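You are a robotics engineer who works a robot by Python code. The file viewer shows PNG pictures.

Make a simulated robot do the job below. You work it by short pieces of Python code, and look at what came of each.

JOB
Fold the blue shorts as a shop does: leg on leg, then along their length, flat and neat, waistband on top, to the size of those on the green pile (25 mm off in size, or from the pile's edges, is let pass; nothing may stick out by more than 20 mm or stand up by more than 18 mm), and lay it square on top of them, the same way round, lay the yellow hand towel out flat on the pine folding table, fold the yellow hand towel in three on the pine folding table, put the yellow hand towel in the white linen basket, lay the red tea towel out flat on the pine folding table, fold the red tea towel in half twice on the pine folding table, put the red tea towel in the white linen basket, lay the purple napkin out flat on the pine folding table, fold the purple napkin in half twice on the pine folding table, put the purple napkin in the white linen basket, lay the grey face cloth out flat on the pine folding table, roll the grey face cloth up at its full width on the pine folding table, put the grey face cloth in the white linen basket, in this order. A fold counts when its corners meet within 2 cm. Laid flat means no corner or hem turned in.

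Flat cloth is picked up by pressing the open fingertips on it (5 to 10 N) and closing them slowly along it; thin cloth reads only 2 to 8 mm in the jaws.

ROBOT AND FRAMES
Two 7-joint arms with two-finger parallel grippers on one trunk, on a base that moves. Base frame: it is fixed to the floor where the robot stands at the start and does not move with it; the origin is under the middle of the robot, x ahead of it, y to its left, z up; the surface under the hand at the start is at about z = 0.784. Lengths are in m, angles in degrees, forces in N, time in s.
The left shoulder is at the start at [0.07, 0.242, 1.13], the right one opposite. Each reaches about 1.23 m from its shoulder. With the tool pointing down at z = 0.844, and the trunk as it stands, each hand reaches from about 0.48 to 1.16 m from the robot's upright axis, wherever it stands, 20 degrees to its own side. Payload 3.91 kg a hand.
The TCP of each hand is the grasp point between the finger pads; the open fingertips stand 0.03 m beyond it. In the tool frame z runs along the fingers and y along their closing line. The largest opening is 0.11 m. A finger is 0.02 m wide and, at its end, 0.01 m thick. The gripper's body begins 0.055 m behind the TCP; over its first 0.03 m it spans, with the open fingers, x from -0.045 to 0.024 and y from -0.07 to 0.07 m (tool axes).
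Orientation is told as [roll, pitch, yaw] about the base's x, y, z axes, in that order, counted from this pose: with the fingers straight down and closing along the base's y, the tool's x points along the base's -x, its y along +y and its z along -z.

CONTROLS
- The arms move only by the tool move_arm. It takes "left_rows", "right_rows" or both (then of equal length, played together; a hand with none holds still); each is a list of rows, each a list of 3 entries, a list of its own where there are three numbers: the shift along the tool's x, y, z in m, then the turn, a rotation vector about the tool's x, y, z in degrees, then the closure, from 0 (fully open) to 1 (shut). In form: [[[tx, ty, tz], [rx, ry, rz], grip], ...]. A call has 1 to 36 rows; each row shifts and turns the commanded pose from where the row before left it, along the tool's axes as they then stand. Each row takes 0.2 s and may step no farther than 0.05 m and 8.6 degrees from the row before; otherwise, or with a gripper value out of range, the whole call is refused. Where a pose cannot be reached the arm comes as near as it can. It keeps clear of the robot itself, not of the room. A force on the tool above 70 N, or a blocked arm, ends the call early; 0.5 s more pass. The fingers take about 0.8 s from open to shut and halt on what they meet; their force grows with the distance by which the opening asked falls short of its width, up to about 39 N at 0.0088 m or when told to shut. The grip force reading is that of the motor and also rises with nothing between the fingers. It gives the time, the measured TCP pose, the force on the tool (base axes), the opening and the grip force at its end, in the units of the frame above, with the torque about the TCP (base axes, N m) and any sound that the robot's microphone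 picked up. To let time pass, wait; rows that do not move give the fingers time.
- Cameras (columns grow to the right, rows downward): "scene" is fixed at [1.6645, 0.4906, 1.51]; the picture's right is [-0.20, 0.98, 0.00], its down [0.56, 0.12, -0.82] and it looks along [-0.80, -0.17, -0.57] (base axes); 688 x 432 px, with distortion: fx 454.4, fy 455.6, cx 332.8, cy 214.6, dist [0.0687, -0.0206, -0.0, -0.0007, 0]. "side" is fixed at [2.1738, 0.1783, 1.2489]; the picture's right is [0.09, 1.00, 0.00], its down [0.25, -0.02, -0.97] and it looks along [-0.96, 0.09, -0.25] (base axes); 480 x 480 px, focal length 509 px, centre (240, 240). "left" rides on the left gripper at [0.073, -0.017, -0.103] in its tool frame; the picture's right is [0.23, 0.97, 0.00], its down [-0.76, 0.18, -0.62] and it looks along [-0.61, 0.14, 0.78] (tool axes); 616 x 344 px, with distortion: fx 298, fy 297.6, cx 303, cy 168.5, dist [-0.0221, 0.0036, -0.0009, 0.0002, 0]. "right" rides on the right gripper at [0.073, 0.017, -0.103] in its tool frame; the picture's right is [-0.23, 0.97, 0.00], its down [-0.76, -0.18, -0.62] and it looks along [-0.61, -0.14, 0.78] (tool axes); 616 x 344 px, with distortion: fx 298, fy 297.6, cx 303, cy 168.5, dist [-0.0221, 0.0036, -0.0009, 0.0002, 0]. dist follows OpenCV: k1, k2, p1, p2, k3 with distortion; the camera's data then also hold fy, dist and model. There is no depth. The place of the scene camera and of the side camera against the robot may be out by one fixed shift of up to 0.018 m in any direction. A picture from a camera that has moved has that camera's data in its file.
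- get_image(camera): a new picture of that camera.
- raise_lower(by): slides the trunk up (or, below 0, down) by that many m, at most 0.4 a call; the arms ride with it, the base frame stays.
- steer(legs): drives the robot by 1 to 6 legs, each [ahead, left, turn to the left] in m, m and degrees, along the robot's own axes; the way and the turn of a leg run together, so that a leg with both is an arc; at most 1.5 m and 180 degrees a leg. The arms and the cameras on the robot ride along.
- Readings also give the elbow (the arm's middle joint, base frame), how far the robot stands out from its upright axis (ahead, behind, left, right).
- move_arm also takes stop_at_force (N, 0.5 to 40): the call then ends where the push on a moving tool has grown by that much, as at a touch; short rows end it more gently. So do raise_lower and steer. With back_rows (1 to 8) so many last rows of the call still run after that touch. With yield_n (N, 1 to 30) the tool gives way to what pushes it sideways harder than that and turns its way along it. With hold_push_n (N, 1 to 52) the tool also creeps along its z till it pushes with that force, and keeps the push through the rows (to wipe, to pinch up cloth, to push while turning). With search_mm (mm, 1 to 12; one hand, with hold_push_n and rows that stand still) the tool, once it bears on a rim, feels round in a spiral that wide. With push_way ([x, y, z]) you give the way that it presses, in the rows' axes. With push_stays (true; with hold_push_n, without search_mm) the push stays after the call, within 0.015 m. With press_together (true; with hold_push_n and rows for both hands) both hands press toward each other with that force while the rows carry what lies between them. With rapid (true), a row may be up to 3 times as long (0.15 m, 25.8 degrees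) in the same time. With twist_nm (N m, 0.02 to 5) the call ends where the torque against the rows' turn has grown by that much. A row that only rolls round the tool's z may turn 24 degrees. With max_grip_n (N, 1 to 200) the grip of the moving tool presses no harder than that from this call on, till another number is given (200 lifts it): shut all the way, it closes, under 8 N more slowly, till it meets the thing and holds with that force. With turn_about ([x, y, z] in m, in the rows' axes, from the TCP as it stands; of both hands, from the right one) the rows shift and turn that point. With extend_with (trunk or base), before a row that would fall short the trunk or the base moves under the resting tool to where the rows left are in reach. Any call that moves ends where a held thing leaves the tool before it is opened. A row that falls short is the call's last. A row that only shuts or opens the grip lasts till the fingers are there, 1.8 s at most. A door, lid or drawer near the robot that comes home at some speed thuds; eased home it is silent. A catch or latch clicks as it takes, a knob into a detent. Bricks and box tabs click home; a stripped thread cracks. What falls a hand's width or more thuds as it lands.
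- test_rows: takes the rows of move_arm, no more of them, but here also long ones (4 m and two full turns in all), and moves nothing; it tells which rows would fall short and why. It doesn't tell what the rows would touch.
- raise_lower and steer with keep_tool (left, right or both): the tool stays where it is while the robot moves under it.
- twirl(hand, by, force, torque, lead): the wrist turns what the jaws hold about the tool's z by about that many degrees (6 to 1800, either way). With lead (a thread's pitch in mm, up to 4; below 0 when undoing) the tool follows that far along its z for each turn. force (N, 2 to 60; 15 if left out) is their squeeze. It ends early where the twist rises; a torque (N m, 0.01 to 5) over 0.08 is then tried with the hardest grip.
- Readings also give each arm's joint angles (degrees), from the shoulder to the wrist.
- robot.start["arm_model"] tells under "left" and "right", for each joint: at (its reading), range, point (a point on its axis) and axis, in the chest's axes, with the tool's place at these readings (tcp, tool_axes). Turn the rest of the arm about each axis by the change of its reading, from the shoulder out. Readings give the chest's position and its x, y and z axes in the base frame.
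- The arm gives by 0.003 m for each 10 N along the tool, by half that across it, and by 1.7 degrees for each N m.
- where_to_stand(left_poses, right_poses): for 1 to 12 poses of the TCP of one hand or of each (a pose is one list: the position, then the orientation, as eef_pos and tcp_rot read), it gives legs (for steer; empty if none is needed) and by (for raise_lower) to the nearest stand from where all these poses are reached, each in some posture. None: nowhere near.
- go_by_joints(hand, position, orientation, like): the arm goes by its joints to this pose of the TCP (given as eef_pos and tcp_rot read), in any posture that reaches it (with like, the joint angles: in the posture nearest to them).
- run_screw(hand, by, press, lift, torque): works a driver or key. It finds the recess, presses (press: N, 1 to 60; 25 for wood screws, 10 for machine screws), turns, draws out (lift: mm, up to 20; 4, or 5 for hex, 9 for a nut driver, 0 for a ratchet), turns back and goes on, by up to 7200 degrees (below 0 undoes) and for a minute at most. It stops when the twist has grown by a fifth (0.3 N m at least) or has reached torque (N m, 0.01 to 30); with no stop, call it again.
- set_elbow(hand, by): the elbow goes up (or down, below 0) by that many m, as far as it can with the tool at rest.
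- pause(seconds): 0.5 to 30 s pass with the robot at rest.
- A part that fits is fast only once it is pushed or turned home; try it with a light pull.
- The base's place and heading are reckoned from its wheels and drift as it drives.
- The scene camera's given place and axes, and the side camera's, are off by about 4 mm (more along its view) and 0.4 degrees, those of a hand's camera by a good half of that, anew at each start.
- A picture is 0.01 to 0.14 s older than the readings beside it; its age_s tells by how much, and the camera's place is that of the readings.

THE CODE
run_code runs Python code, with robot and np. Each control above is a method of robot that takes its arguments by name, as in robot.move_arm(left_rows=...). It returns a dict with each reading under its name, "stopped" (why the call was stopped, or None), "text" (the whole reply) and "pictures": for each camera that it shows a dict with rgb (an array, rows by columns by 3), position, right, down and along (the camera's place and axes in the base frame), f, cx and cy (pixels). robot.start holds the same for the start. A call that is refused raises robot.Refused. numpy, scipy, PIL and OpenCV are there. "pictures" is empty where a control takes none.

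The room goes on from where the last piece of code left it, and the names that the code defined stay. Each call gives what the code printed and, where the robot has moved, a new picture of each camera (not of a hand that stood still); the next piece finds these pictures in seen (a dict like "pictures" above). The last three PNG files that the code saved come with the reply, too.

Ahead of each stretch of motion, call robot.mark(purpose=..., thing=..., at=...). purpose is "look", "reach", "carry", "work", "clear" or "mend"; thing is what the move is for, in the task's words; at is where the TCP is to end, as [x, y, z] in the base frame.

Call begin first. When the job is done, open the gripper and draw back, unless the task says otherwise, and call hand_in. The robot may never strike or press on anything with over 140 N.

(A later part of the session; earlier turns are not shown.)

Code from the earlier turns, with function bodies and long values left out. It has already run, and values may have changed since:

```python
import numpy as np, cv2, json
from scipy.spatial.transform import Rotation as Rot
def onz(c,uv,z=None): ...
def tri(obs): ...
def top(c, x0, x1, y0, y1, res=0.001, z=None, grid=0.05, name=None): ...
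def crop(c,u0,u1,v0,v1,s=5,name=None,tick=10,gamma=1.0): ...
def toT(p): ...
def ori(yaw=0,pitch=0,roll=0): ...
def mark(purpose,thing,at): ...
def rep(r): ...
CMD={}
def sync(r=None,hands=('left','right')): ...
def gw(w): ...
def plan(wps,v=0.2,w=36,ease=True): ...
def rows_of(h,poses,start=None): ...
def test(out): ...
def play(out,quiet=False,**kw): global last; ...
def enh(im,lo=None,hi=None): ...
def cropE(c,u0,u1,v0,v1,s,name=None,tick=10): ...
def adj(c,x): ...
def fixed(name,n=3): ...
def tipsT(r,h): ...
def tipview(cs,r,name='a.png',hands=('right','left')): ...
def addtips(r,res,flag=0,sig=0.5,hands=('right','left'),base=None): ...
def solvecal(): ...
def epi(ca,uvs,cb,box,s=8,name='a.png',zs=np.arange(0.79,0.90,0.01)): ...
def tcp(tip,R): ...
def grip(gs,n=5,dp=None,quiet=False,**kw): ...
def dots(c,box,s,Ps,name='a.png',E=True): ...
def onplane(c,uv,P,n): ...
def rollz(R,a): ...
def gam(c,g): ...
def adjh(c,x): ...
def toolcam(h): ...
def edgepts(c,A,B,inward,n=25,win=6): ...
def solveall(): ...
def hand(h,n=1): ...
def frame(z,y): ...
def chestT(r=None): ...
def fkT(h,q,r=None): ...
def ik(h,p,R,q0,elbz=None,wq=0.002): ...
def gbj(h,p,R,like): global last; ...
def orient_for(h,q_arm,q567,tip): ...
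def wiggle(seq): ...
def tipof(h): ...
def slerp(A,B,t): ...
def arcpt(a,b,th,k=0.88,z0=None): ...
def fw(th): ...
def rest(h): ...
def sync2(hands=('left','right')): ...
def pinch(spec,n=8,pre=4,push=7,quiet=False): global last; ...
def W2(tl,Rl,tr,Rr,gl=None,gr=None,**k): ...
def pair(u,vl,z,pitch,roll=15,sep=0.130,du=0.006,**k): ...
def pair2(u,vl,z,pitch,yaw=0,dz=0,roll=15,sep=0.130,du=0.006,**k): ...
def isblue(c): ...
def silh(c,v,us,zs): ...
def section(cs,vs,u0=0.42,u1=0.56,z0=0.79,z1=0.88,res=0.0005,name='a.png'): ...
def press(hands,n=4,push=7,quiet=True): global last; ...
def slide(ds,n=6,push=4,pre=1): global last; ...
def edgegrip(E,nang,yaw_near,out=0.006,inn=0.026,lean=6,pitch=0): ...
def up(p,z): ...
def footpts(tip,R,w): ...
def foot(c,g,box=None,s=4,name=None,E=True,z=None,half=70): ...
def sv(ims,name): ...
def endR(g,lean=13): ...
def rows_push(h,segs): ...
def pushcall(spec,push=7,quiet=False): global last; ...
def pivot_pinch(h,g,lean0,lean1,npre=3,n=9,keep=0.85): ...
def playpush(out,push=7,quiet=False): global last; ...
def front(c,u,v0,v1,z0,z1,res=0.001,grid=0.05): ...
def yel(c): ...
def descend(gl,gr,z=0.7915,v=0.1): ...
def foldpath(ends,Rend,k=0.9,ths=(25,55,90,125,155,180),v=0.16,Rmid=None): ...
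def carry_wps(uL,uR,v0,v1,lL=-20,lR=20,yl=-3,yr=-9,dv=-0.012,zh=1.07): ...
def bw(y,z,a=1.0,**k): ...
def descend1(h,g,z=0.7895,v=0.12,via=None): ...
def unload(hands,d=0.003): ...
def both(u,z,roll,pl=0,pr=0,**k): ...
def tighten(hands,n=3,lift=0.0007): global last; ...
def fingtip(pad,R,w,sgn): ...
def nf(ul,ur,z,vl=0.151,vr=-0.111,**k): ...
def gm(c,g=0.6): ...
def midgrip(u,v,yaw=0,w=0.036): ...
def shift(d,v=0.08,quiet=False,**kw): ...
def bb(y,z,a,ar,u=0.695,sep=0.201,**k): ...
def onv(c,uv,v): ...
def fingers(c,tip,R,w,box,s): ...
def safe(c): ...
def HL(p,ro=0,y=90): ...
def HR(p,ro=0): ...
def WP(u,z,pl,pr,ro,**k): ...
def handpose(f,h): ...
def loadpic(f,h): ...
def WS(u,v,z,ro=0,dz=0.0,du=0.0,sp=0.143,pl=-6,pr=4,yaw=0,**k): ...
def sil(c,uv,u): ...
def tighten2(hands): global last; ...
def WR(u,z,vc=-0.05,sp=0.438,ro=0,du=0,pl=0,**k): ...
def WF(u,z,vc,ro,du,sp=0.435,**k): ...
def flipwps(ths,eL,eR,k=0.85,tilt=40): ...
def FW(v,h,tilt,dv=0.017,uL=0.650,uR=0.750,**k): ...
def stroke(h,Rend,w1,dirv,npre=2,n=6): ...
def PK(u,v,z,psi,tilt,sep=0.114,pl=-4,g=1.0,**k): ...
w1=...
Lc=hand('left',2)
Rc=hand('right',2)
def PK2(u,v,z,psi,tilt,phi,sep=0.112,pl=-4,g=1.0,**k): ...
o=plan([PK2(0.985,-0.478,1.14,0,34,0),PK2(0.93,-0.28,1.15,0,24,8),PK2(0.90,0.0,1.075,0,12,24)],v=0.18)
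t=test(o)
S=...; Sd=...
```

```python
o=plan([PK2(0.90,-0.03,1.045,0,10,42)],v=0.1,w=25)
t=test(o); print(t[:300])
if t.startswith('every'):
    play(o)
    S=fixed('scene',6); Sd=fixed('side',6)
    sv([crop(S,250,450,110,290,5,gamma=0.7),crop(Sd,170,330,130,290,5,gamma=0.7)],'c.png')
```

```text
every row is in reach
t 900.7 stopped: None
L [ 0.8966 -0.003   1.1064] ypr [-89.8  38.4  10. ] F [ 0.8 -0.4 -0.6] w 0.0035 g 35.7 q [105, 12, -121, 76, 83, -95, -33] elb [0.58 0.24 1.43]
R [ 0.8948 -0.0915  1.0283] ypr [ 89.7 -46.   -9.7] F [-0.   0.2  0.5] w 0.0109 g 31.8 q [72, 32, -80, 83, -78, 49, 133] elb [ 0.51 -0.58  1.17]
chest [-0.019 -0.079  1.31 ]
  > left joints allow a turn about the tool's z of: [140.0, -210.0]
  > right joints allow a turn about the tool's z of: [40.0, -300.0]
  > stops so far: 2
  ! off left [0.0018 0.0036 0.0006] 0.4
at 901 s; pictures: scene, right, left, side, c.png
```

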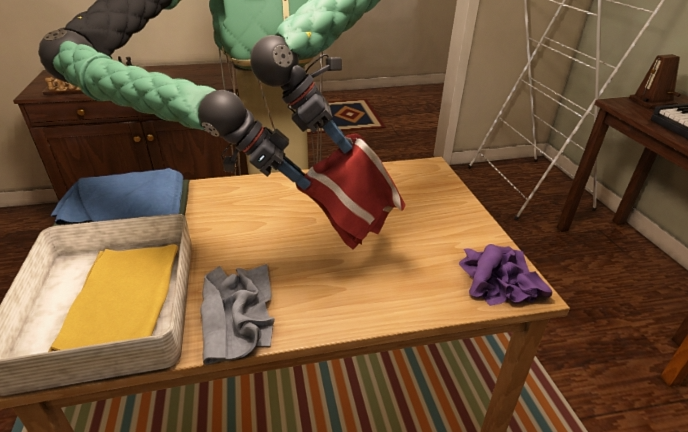

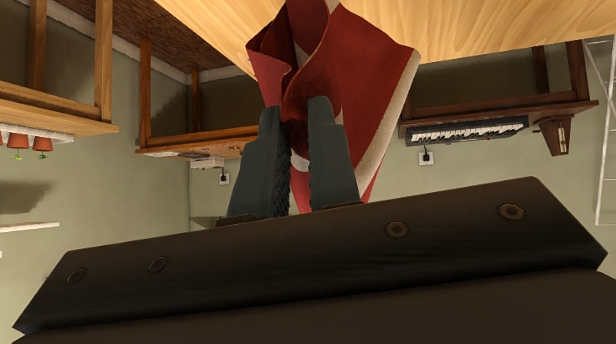

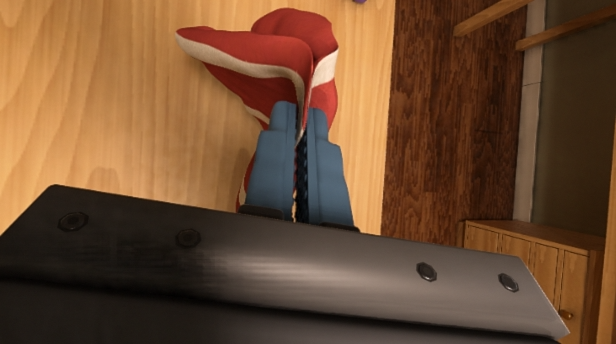

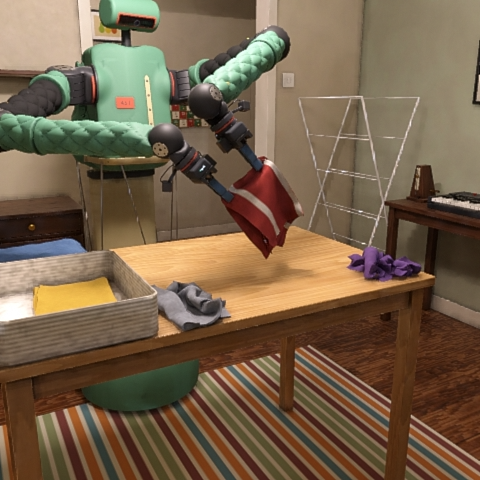

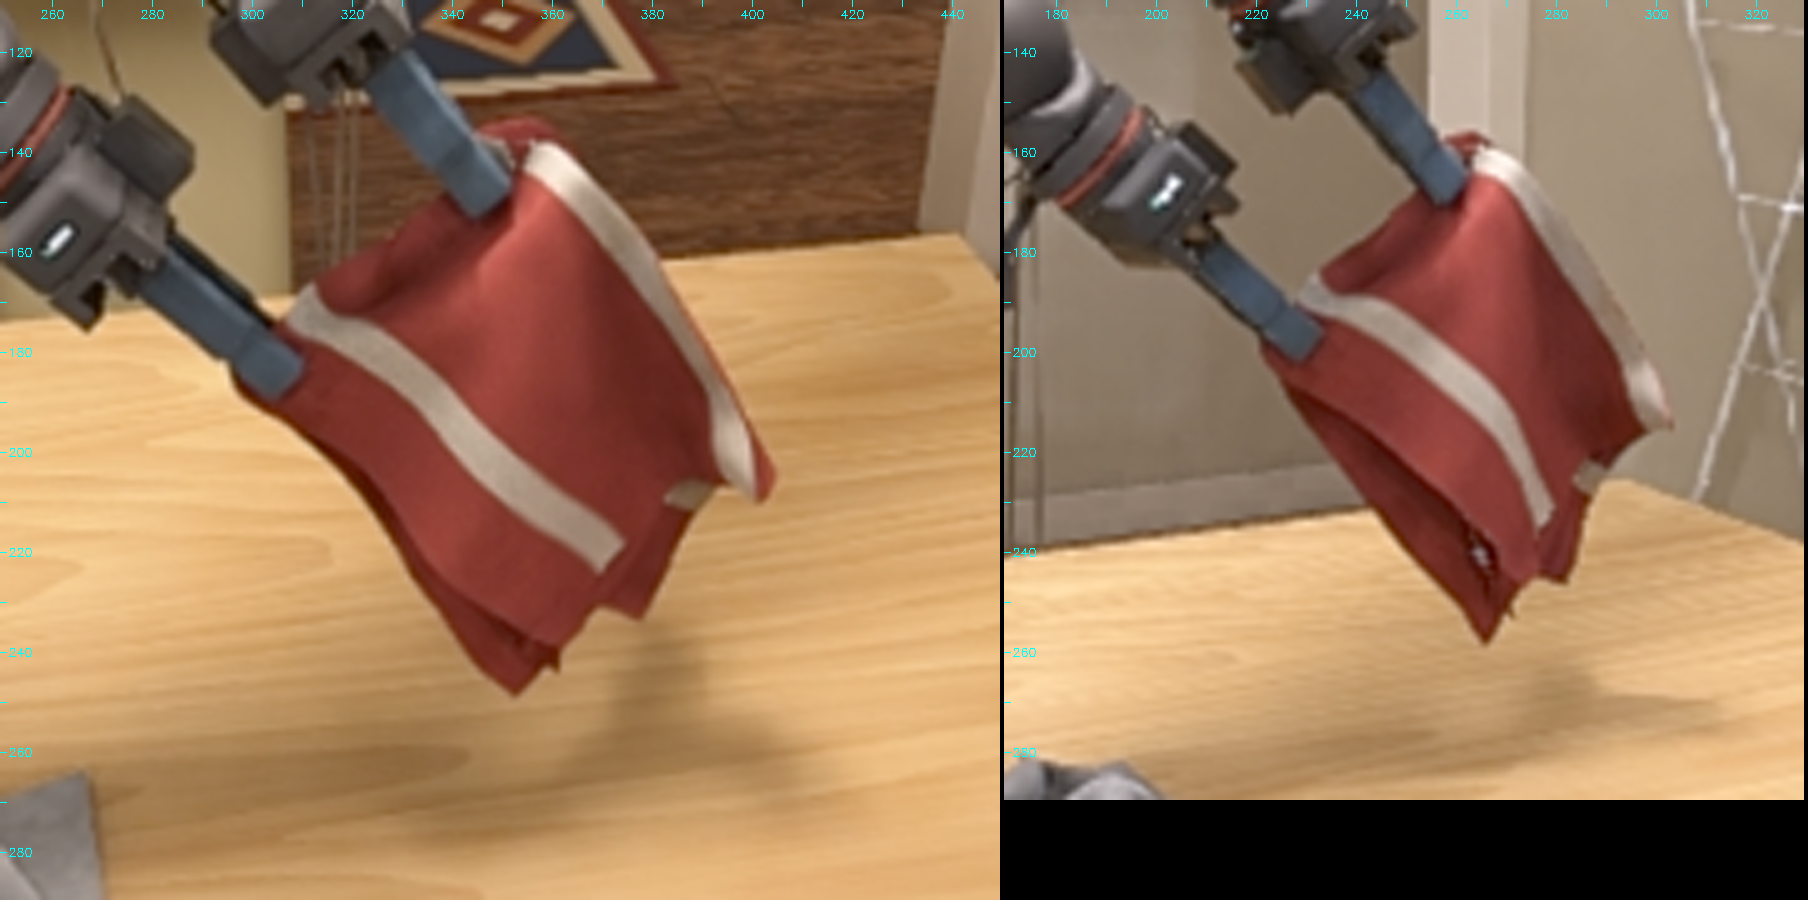

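```python
mark('mend','red tea towel',tcp([0.68,-0.075,0.80],ori(-270,-4,-30)))
o=plan([PK2(0.95,-0.02,1.03,0,14,22),PK2(0.915,-0.02,0.975,0,16,19),PK2(0.80,-0.02,0.88,0,24,9),PK2(0.70,-0.02,0.812,0,30,0),PK2(0.675,-0.02,0.80,0,32,0,v=0.06)],v=0.13,w=25)
t=test(o); print(t[:300])
if t.startswith('every'):
    play(o)
    S=fixed('scene',6); Sd=fixed('side',6); Lc=hand('left',2); Rc=hand('right',2)
    sv([cropE(S,270,400,170,280,7),cropE(Sd,170,280,220,300,7)],'c.png')
    top(S,0.62,0.96,-0.16,0.14,res=0.0004,z=0.79,grid=0.02,name='a.png')
```

```text
Traceback (most recent call last):
  File "code291", line 2, in <module>
    o=plan([PK2(0.95,-0.02,1.03,0,14,22),PK2(0.915,-0.02,0.975,0,16,19),PK2(0.80,-0.02,0.88,0,24,9),PK2(0.70,-0.02,0.812,0,30,0),PK2(0.675,-0.02,0.80,0,32,0,v=0.06)],v=0.13,w=25)
                                                                                                                                 ~~~^^^^^^^^^^^^^^^^^^^^^^^^^^^^^^^^
TypeError: PK2() got multiple values for argument 'v'
at 901 s; pictures: none, as the robot has not moved
```

```python
o=plan([PK2(0.95,-0.02,1.03,0,14,22),PK2(0.915,-0.02,0.975,0,16,19),PK2(0.80,-0.02,0.88,0,24,9),PK2(0.70,-0.02,0.812,0,30,0),dict(PK2(0.675,-0.02,0.80,0,32,0),v=0.06)],v=0.13,w=25)
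t=test(o); print(t[:300])
if t.startswith('every'):
    play(o)
    S=fixed('scene',6); Sd=fixed('side',6); Lc=hand('left',2); Rc=hand('right',2)
    sv([cropE(S,270,400,170,280,7),cropE(Sd,170,280,220,300,7)],'c.png')
    top(S,0.62,0.96,-0.16,0.14,res=0.0004,z=0.79,grid=0.02,name='a.png')
```

```text
every row is in reach
t 906.8 stopped: None
L [0.6593 0.0424 0.8257] ypr [-89.7  -3.9  31.9] F [-0.2 -1.1 -0.7] w 0.0032 g 35.5 q [83, 38, -121, 116, 31, -60, 14] elb [0.49 0.48 1.23]
R [ 0.6568 -0.0761  0.8276] ypr [ 90.1  -3.9 -31.8] F [0.3 1.5 0.6] w 0.0108 g 31.9 q [51, 32, -83, 112, -156, 80, 172] elb [ 0.43 -0.57  1.01]
chest [-0.022 -0.077  1.309]
  > left joints allow a turn about the tool's z of: [210.0, -250.0]
  > right joints allow a turn about the tool's z of: [10.0, -360.0]
  > stops so far: 2
  ! off left [0.0002 0.0046 0.0003] 0.3
  ! off right [-0.0023  0.0017  0.0022] 0.3
at 907 s; pictures: scene, right, left, side, c.png, a.png
```

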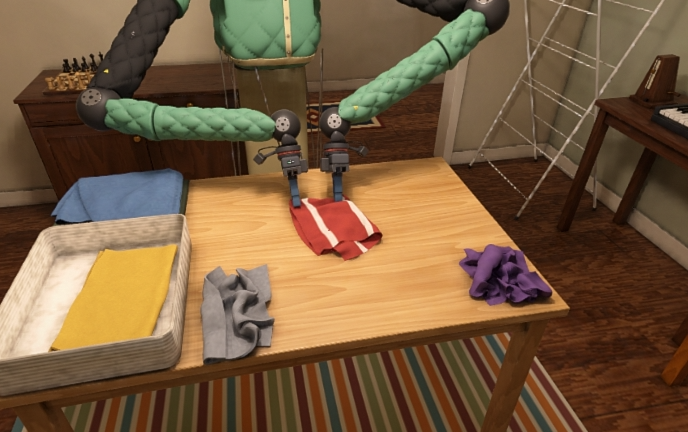

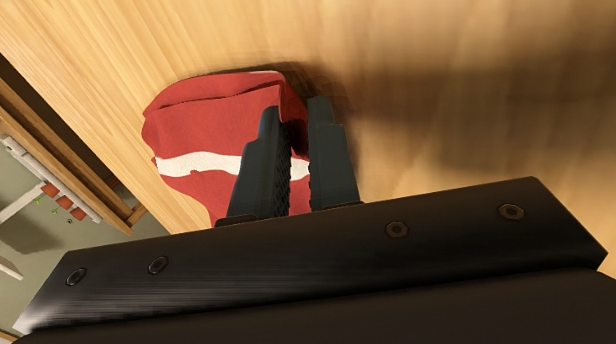

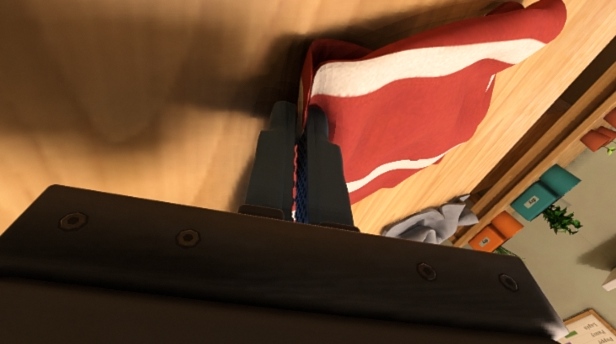

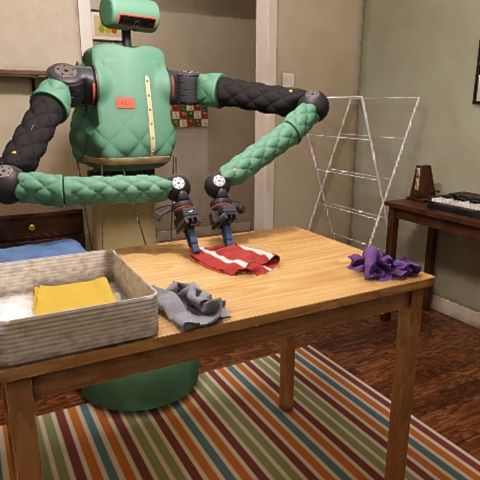

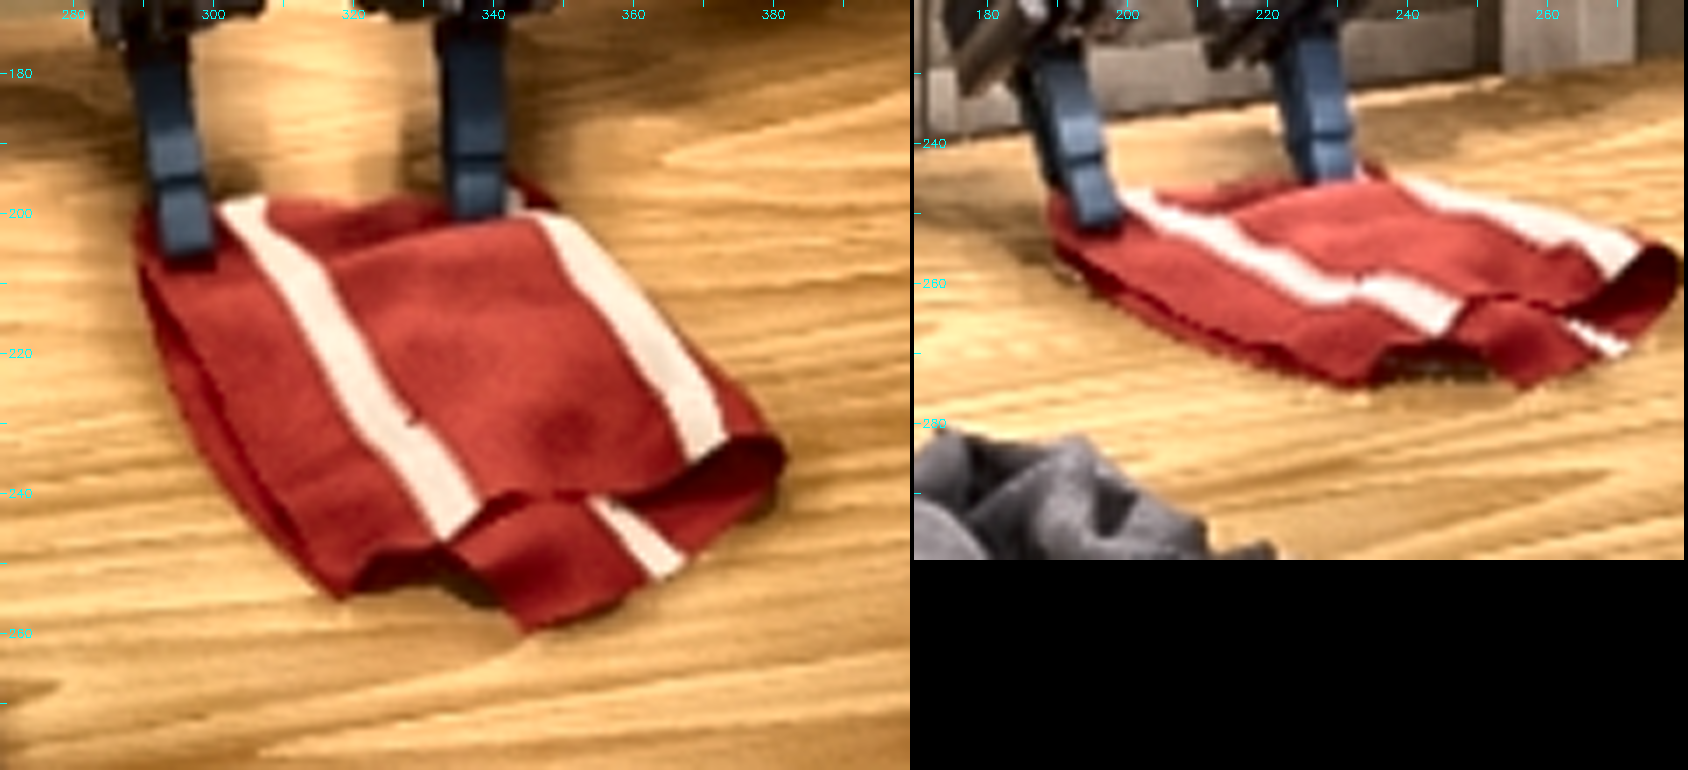

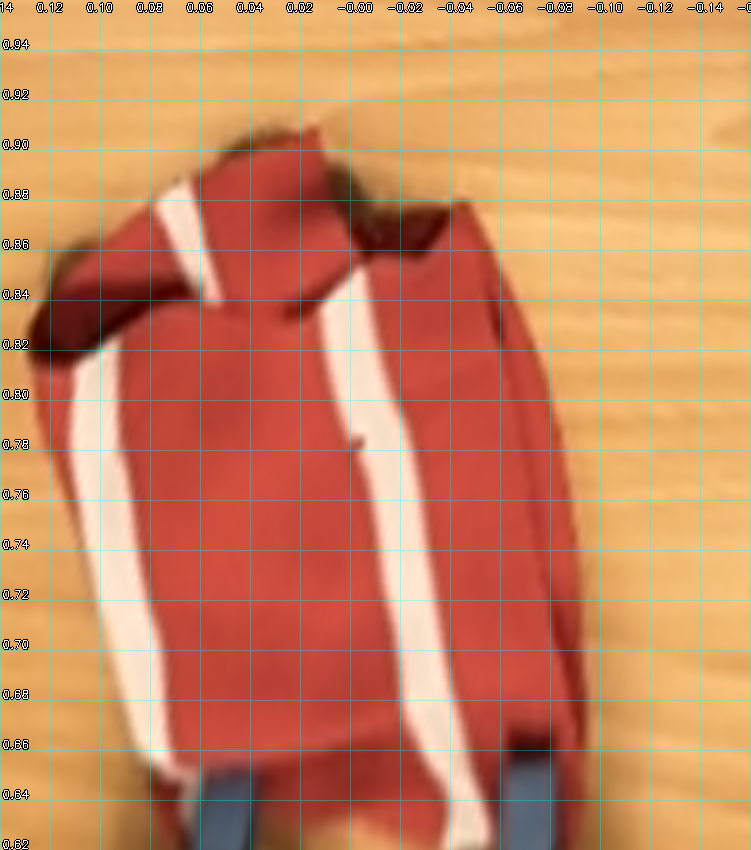

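```python
sync2()
r=robot.set_elbow(hand='right',by=0.18); last=r; print(toT(r['right_elbow']).round(2),r['stopped']); sync2()
tl,tr=tipof('left'),tipof('right'); RL_,RR_=CMD['left'][1],CMD['right'][1]
mark('clear','red tea towel',tcp([0.865,-0.03,0.86],ori(-250,0,0)))
o=plan([W2(tl+[-0.002,0,0.008],RL_,tr+[-0.002,0,0.008],RR_,gw(0.03),gw(0.034),n=3),
        W2(tl+[-0.015,0.003,0.055],ori(-90,0,20),tr+[-0.015,-0.003,0.055],ori(-268,0,-20),v=0.1),
        W2([0.86,0.13,0.885],ori(-68,0,0),[0.865,-0.035,0.865],ori(-248,0,0),gw(0.033),gw(0.033))],v=0.16)
t=test(o); print(t[:300])
if t.startswith('every'):
    play(o)
    S=fixed('scene',6); Sd=fixed('side',6); Lc=hand('left',2); Rc=hand('right',2)
    sv([cropE(S,280,400,200,280,8),cropE(Sd,190,290,235,290,8)],'c.png')
    sv([cropE(Rc,150,450,0,210,3),cropE(Lc,150,450,0,210,3)],'b.png')
```

```text
[ 0.43 -0.57  1.01] None
every row is in reach
t 911.5 stopped: None
L [0.8604 0.1293 0.9144] ypr [-68.1   0.    0.3] F [-0.3  0.2  0.9] w 0.0333 g 0.1 q [90, 34, -114, 82, 94, -67, -21] elb [0.52 0.43 1.29]
R [ 0.8638 -0.0362  0.8951] ypr [111.7  -0.2  -0.2] F [-0.   0.2 -0.7] w 0.0342 g 0.0 q [66, 15, -75, 71, -115, 90, 122] elb [ 0.54 -0.42  1.1 ]
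chest [-0.019 -0.076  1.311]
  > left joints allow a turn about the tool's z of: [150.0, -190.0]
  > right joints allow a turn about the tool's z of: [50.0, -290.0]
  > stops so far: 2
at 912 s; pictures: scene, right, left, side, c.png, b.png
```

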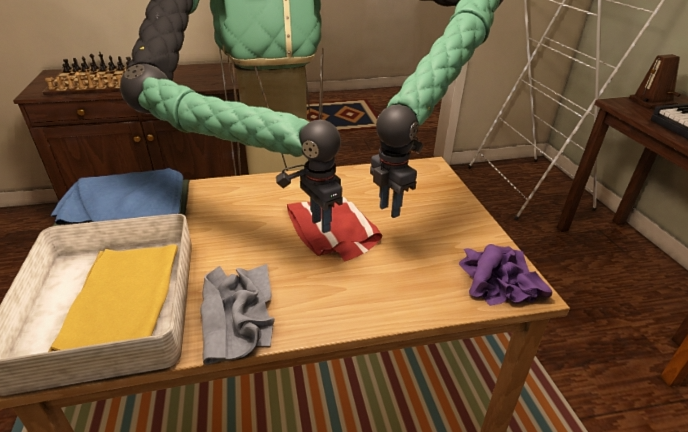

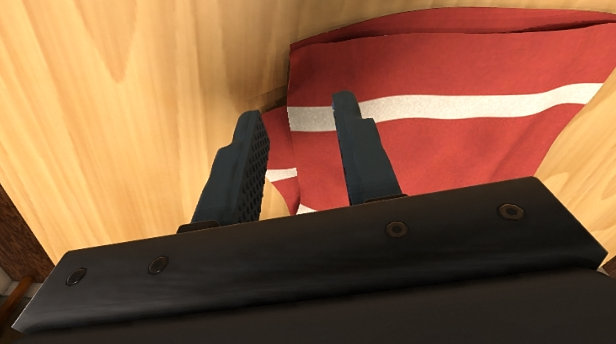

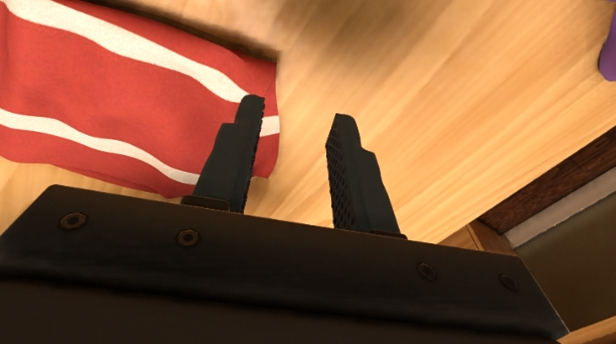

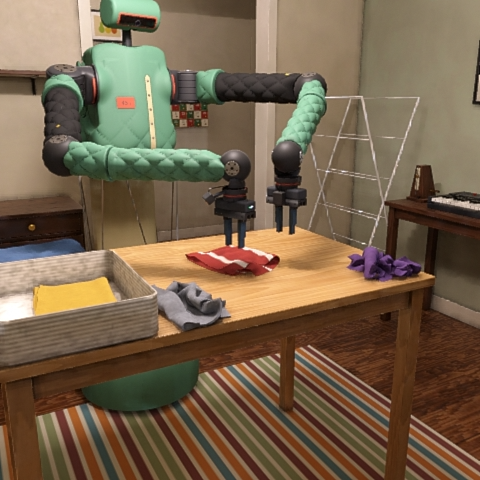

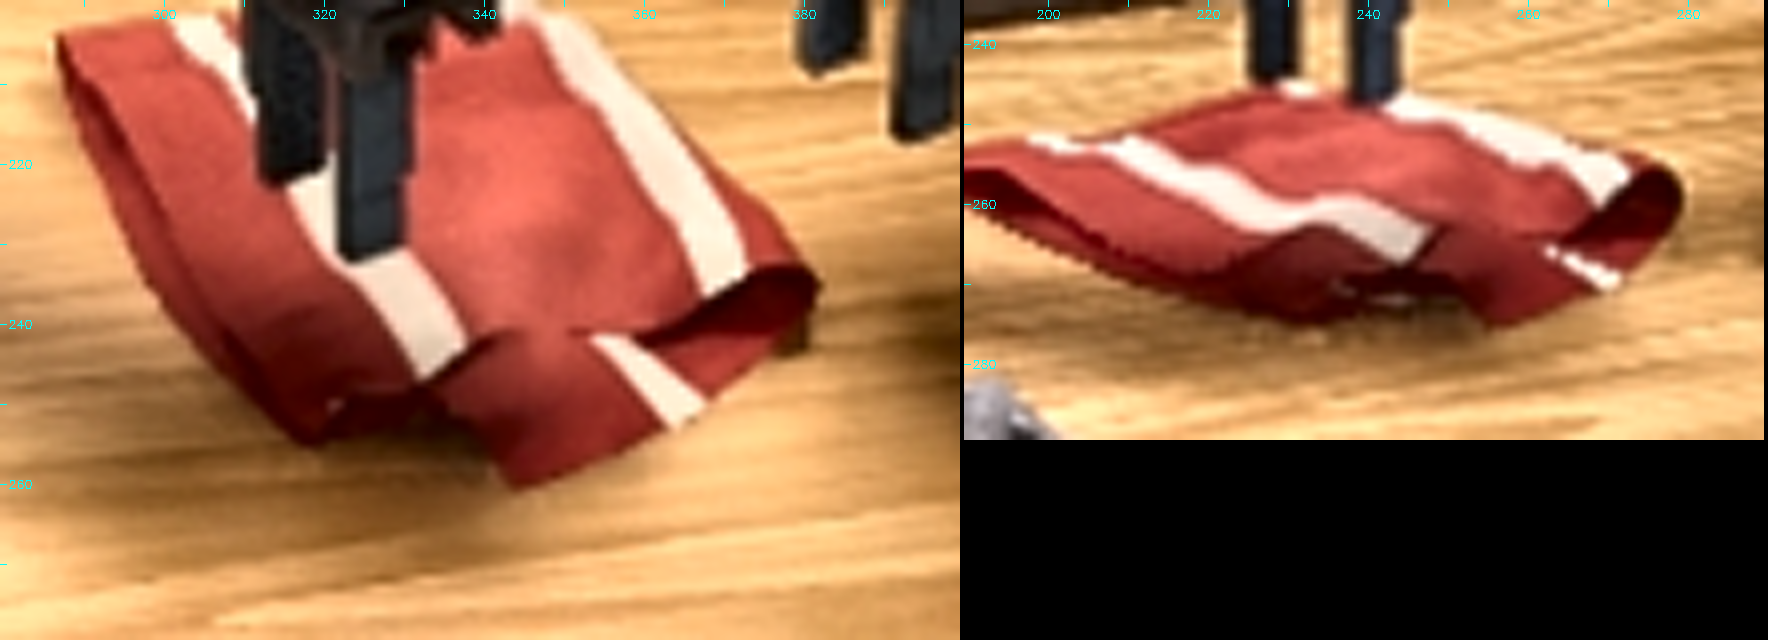

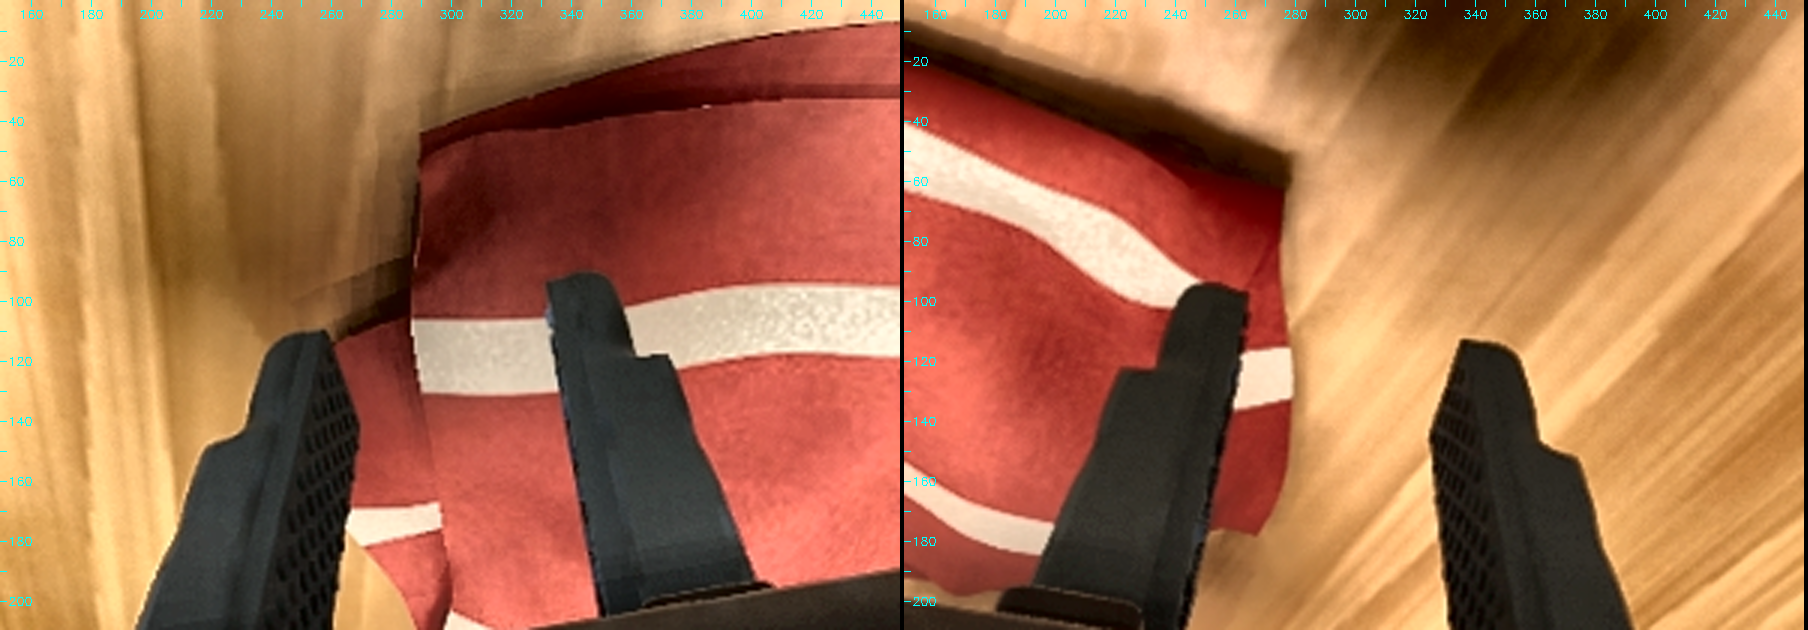

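```python
print('L4 corner',tri([(Rc,(290,53)),(S,(319.5,253.5)),(Sd,(232.5,273.5))]))
print('L4 stripe a',tri([(Rc,(287,106)),(S,(332,247)),(Sd,(245,267))]))
print('L4 stripe b',tri([(Rc,(289.5,131)),(S,(338,242.5)),(Sd,(247.5,262.5))]))
print('L1 corner',onz(Rc,np.array([[290,44]]),0.785))
print('L3 corner',tri([(Lc,(267,177)),(S,(344,261)),(Sd,(256,275.5))]))
print('L3 stripe',tri([(Lc,(279,133)),(S,(364,253)),(Sd,(269.5,271))]))
sync2()
def WS(u,z,vc=-0.03,sp=0.29,ro=0,du=0,pl=0,**k):
    return W2([u,vc+sp/2,z],ori(90,pl,-ro),[u+du,vc-sp/2,z],ori(-270,pl,-ro),1.0,1.0,**k)
o=plan([W2([0.86,0.10,1.0],ori(-20,0,0),[0.85,-0.07,1.0],ori(-255,0,0)),W2([0.87,0.11,1.15],ori(50,0,0),[0.85,-0.12,1.15],ori(-265,0,0)),WS(0.90,1.28),WS(0.90,1.23),WS(0.62,1.0),WS(0.72,0.92,ro=-15),WS(0.86,0.80,ro=-38)],v=0.3)
print(len(o['left']),test(o)[:500])
```

```text
L4 corner (array([ 0.87139272, -0.04270794,  0.78851801]), [[1.3, -0.5], [-0.8, 0.1], [0.9, -0.1]])
L4 stripe a (array([ 0.87017184, -0.00811866,  0.80218316]), [[-0.6, 0.8], [0.5, 0.3], [-0.7, -0.1]])
L4 stripe b (array([0.86564006, 0.00559548, 0.81186397]), [[0.3, -0.4], [-0.3, -0.1], [0.3, 0.0]])
L1 corner [ 0.87298977 -0.04718465  0.785     ]
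L3 corner (array([0.90246112, 0.01234379, 0.78362845]), [[1.3, -1.0], [-0.7, -0.3], [0.1, -0.1]])
L3 stripe (array([0.88413606, 0.06575927, 0.78452624]), [[2.2, -1.9], [-0.9, 0.1], [-0.1, -0.4]])
55 every row is in reach
at 912 s; pictures: scene, side
```

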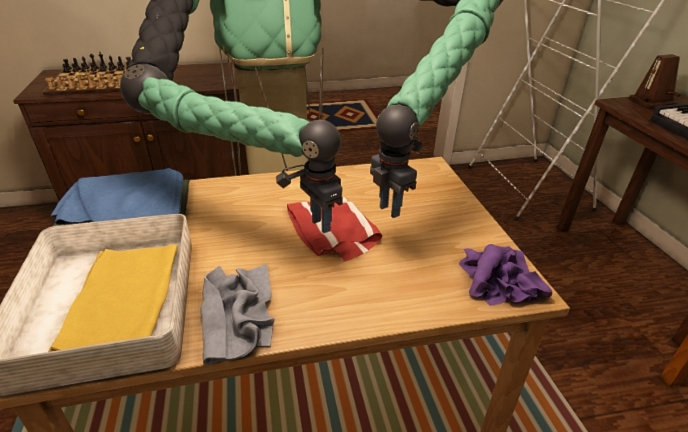

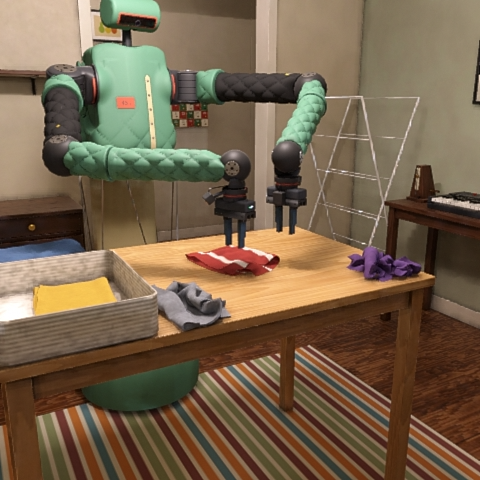

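```python
gr=edgegrip((0.871,-0.028),8,-262,out=0.005,inn=0.029,lean=-1.0)
print(gr['yaw'])
mark('mend','red tea towel',tcp(up(gr['tip'],0.788),gr['R']))
o=descend1('right',gr,z=0.7905,v=0.1); play(o,quiet=True)
press(['right'],n=3,push=7)
Rc=hand('right',2); a=cropE(Rc,200,420,20,200,4)
r=playpush({'right':pivot_pinch('right',gr,-1,-1,npre=1,n=8,keep=0.85)},push=7)
Rc=hand('right',2); sv([a,cropE(Rc,200,420,20,200,4)],'b.png')
```

```text
-262
[('right', array([ 0.8602, -0.0292,  0.7886]), array([ 0.5, -0.3,  7. ]))]
t 916.6 stopped: None
L [0.8605 0.1299 0.915 ] ypr [-68.1   0.    0.3] F [ 1.2 -0.4 -0.9] w 0.0333 g 0.1 q [90, 34, -114, 82, 94, -67, -21] elb [0.52 0.44 1.29]
R [ 0.8454 -0.0316  0.8184] ypr [97.8 -0.3 -1.3] F [1.8 0.4 7. ] w 0.0025 g 11.0 q [61, 14, -76, 70, -120, 85, 136] elb [ 0.53 -0.42  1.05]
chest [-0.02  -0.076  1.311]
  > right joints allow a turn about the tool's z of: [60.0, -310.0]
  > stops so far: 2
right tip [ 0.8461 -0.0314  0.7884]
at 917 s; pictures: scene, right, side, b.png
```

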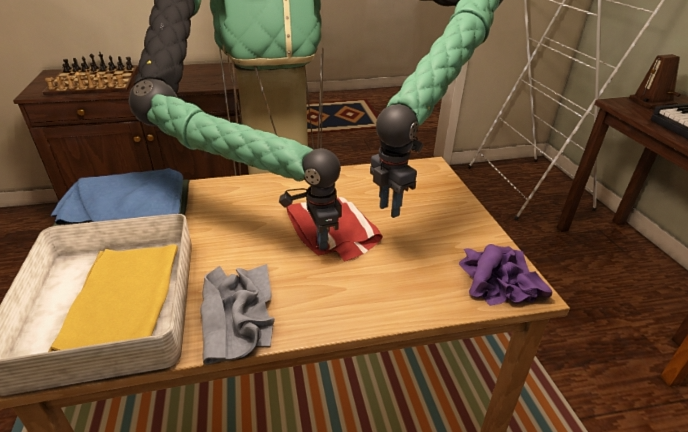

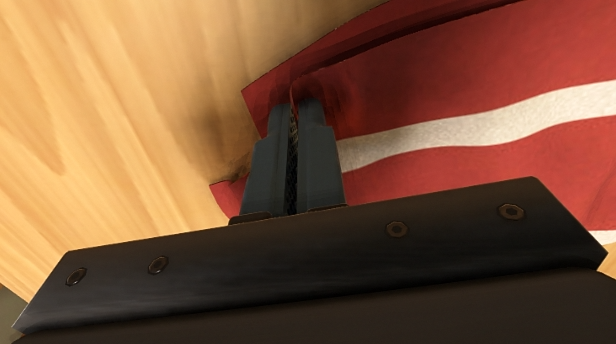

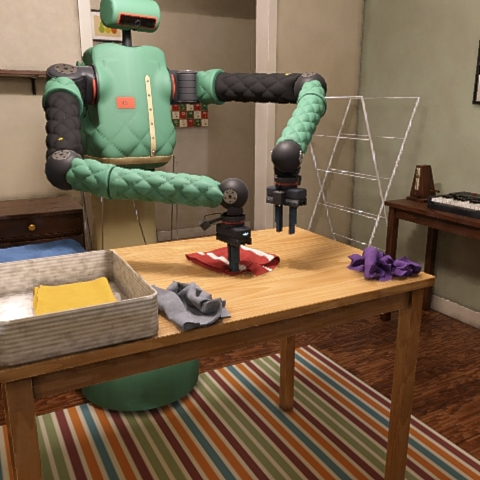

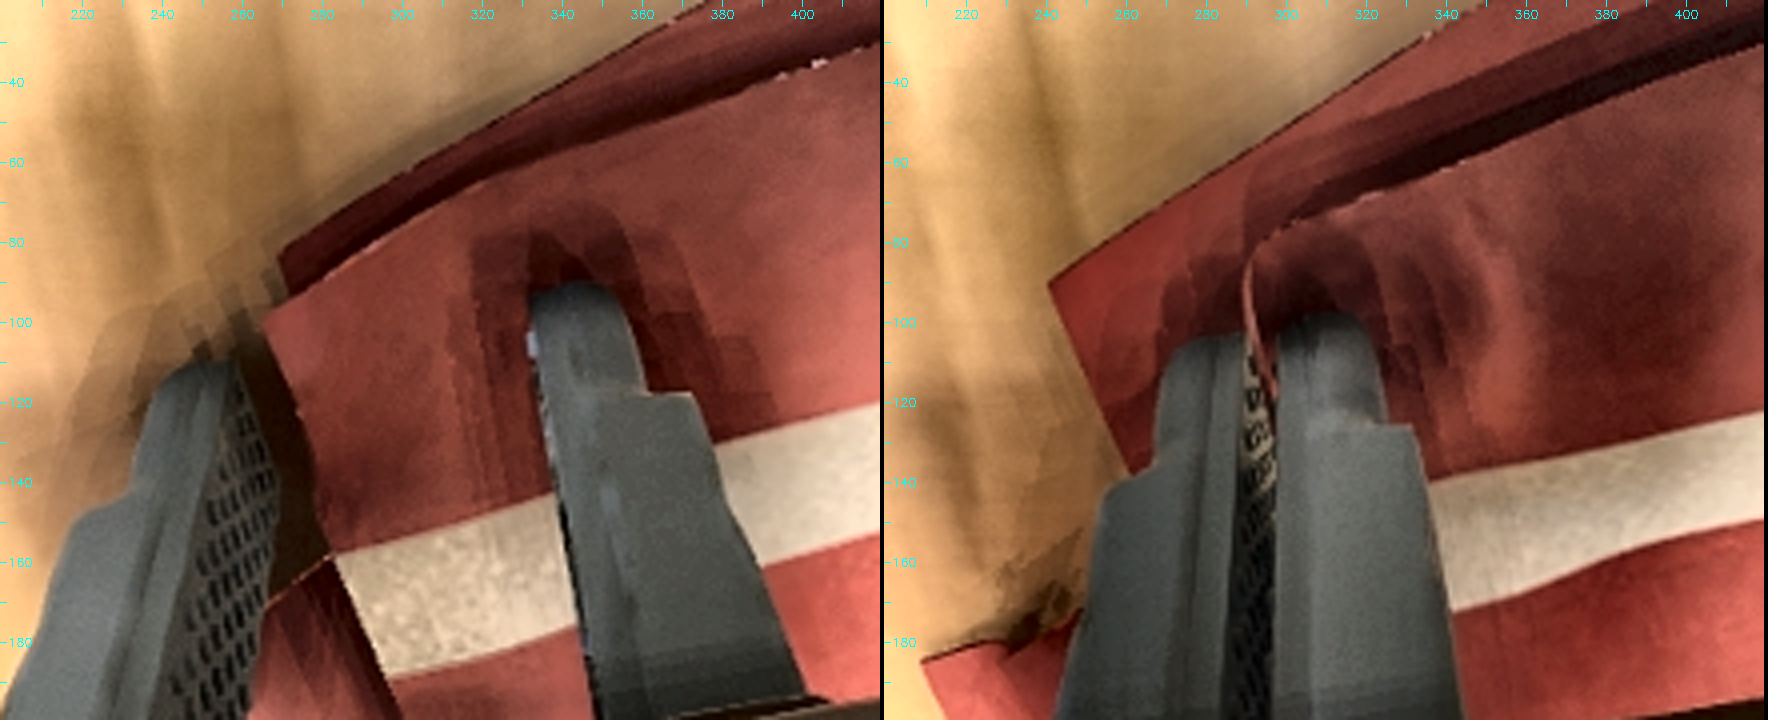

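```python
sync2()
gl=edgegrip((0.8955,0.0325),19,-71,out=0.003,inn=0.030,lean=0.5)
print(gl['yaw'])
mark('mend','red tea towel',tcp(up(gl['tip'],0.786),gl['R']))
RRb=ori(-262,-8,-18)
o=plan([W2([0.865,0.13,0.885],CMD['left'][1],[0.825,-0.028,0.825],ori(-262,-3,-6),None,1.0),
        W2([0.885,0.10,0.87],gl['R'],[0.74,-0.008,0.845],RRb,None,1.0),
        W2(up(gl['tip'],0.825),gl['R'],[0.735,-0.006,0.845],RRb,gw(gl['w']),1.0)],v=0.12)
t=test(o); print(t[:300])
if t.startswith('every'):
    play(o)
    S=fixed('scene',4); Lc=hand('left',2)
    sv([cropE(Lc,150,450,0,210,3),enh(top(Lc,0.82,0.95,-0.03,0.12,res=0.00025,z=0.785,grid=0.02))],'b.png')
```

```text
-71
every row is in reach
t 919.6 stopped: None
L [0.8844 0.0275 0.853 ] ypr [-70.8   0.5  -0.8] F [ 0.3 -0.  -0.1] w 0.0333 g 0.1 q [84, 23, -112, 71, 94, -66, -23] elb [0.56 0.34 1.24]
R [ 0.7248 -0.0123  0.8716] ypr [ 98.2  -8.1 -18.1] F [-0.6  0.4 -0.4] w 0.0019 g 9.7 q [55, 24, -75, 100, -134, 79, 154] elb [ 0.48 -0.51  1.02]
chest [-0.02  -0.078  1.31 ]
  > left joints allow a turn about the tool's z of: [150.0, -190.0]
  > right joints allow a turn about the tool's z of: [50.0, -360.0]
  > stops so far: 2
  ! off left [ 0.0014 -0.0006 -0.002 ] 0.6
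  ! off right [-0.0016 -0.0011 -0.0017] 0.2
at 920 s; pictures: scene, right, left, side, b.png
```

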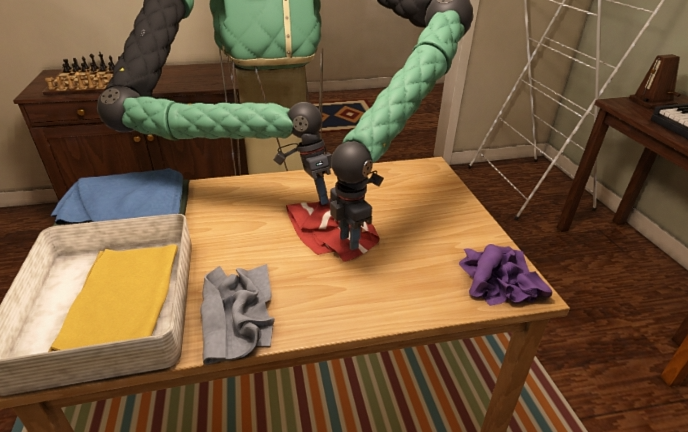

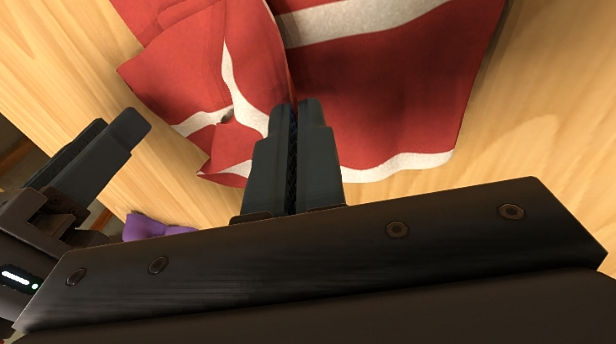

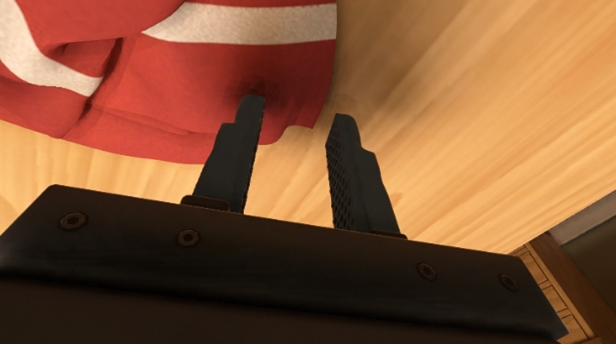

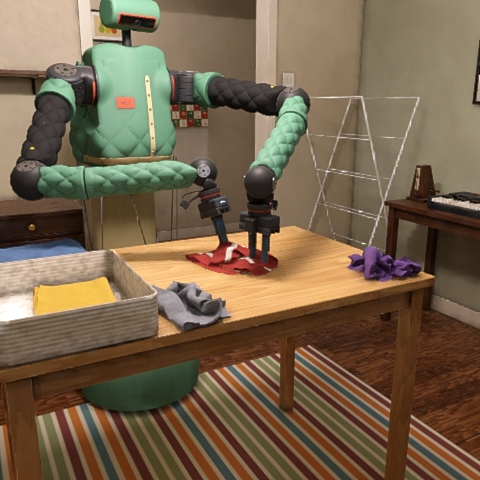

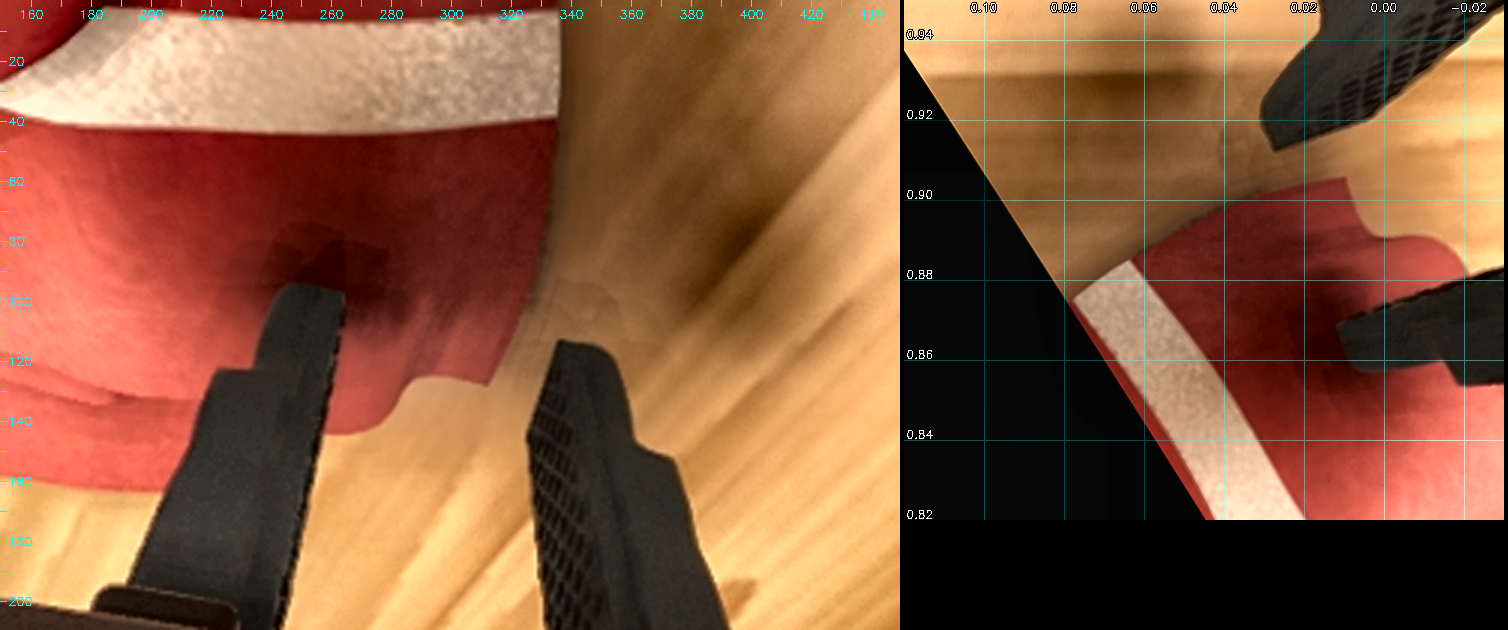

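```python
sync2(['left'])
gl=edgegrip((0.9005,0.034),20,-71,out=0.003,inn=0.030,lean=1.5)
o=descend1('left',gl,z=0.7895,v=0.1); play(o,quiet=True)
press(['left'],n=3,push=7); print('tq',toT(last['left_ft_torque']).round(3))
Lc=hand('left',2); a=cropE(Lc,200,420,20,200,4)
sv([a],'b.png')
```

```text
[('left', array([0.8892, 0.0295, 0.7877]), array([-1. , -0.6,  5.9]))]
tq [-0.013  0.21  -0.01 ]
at 922 s; pictures: scene, left, side, b.png
```

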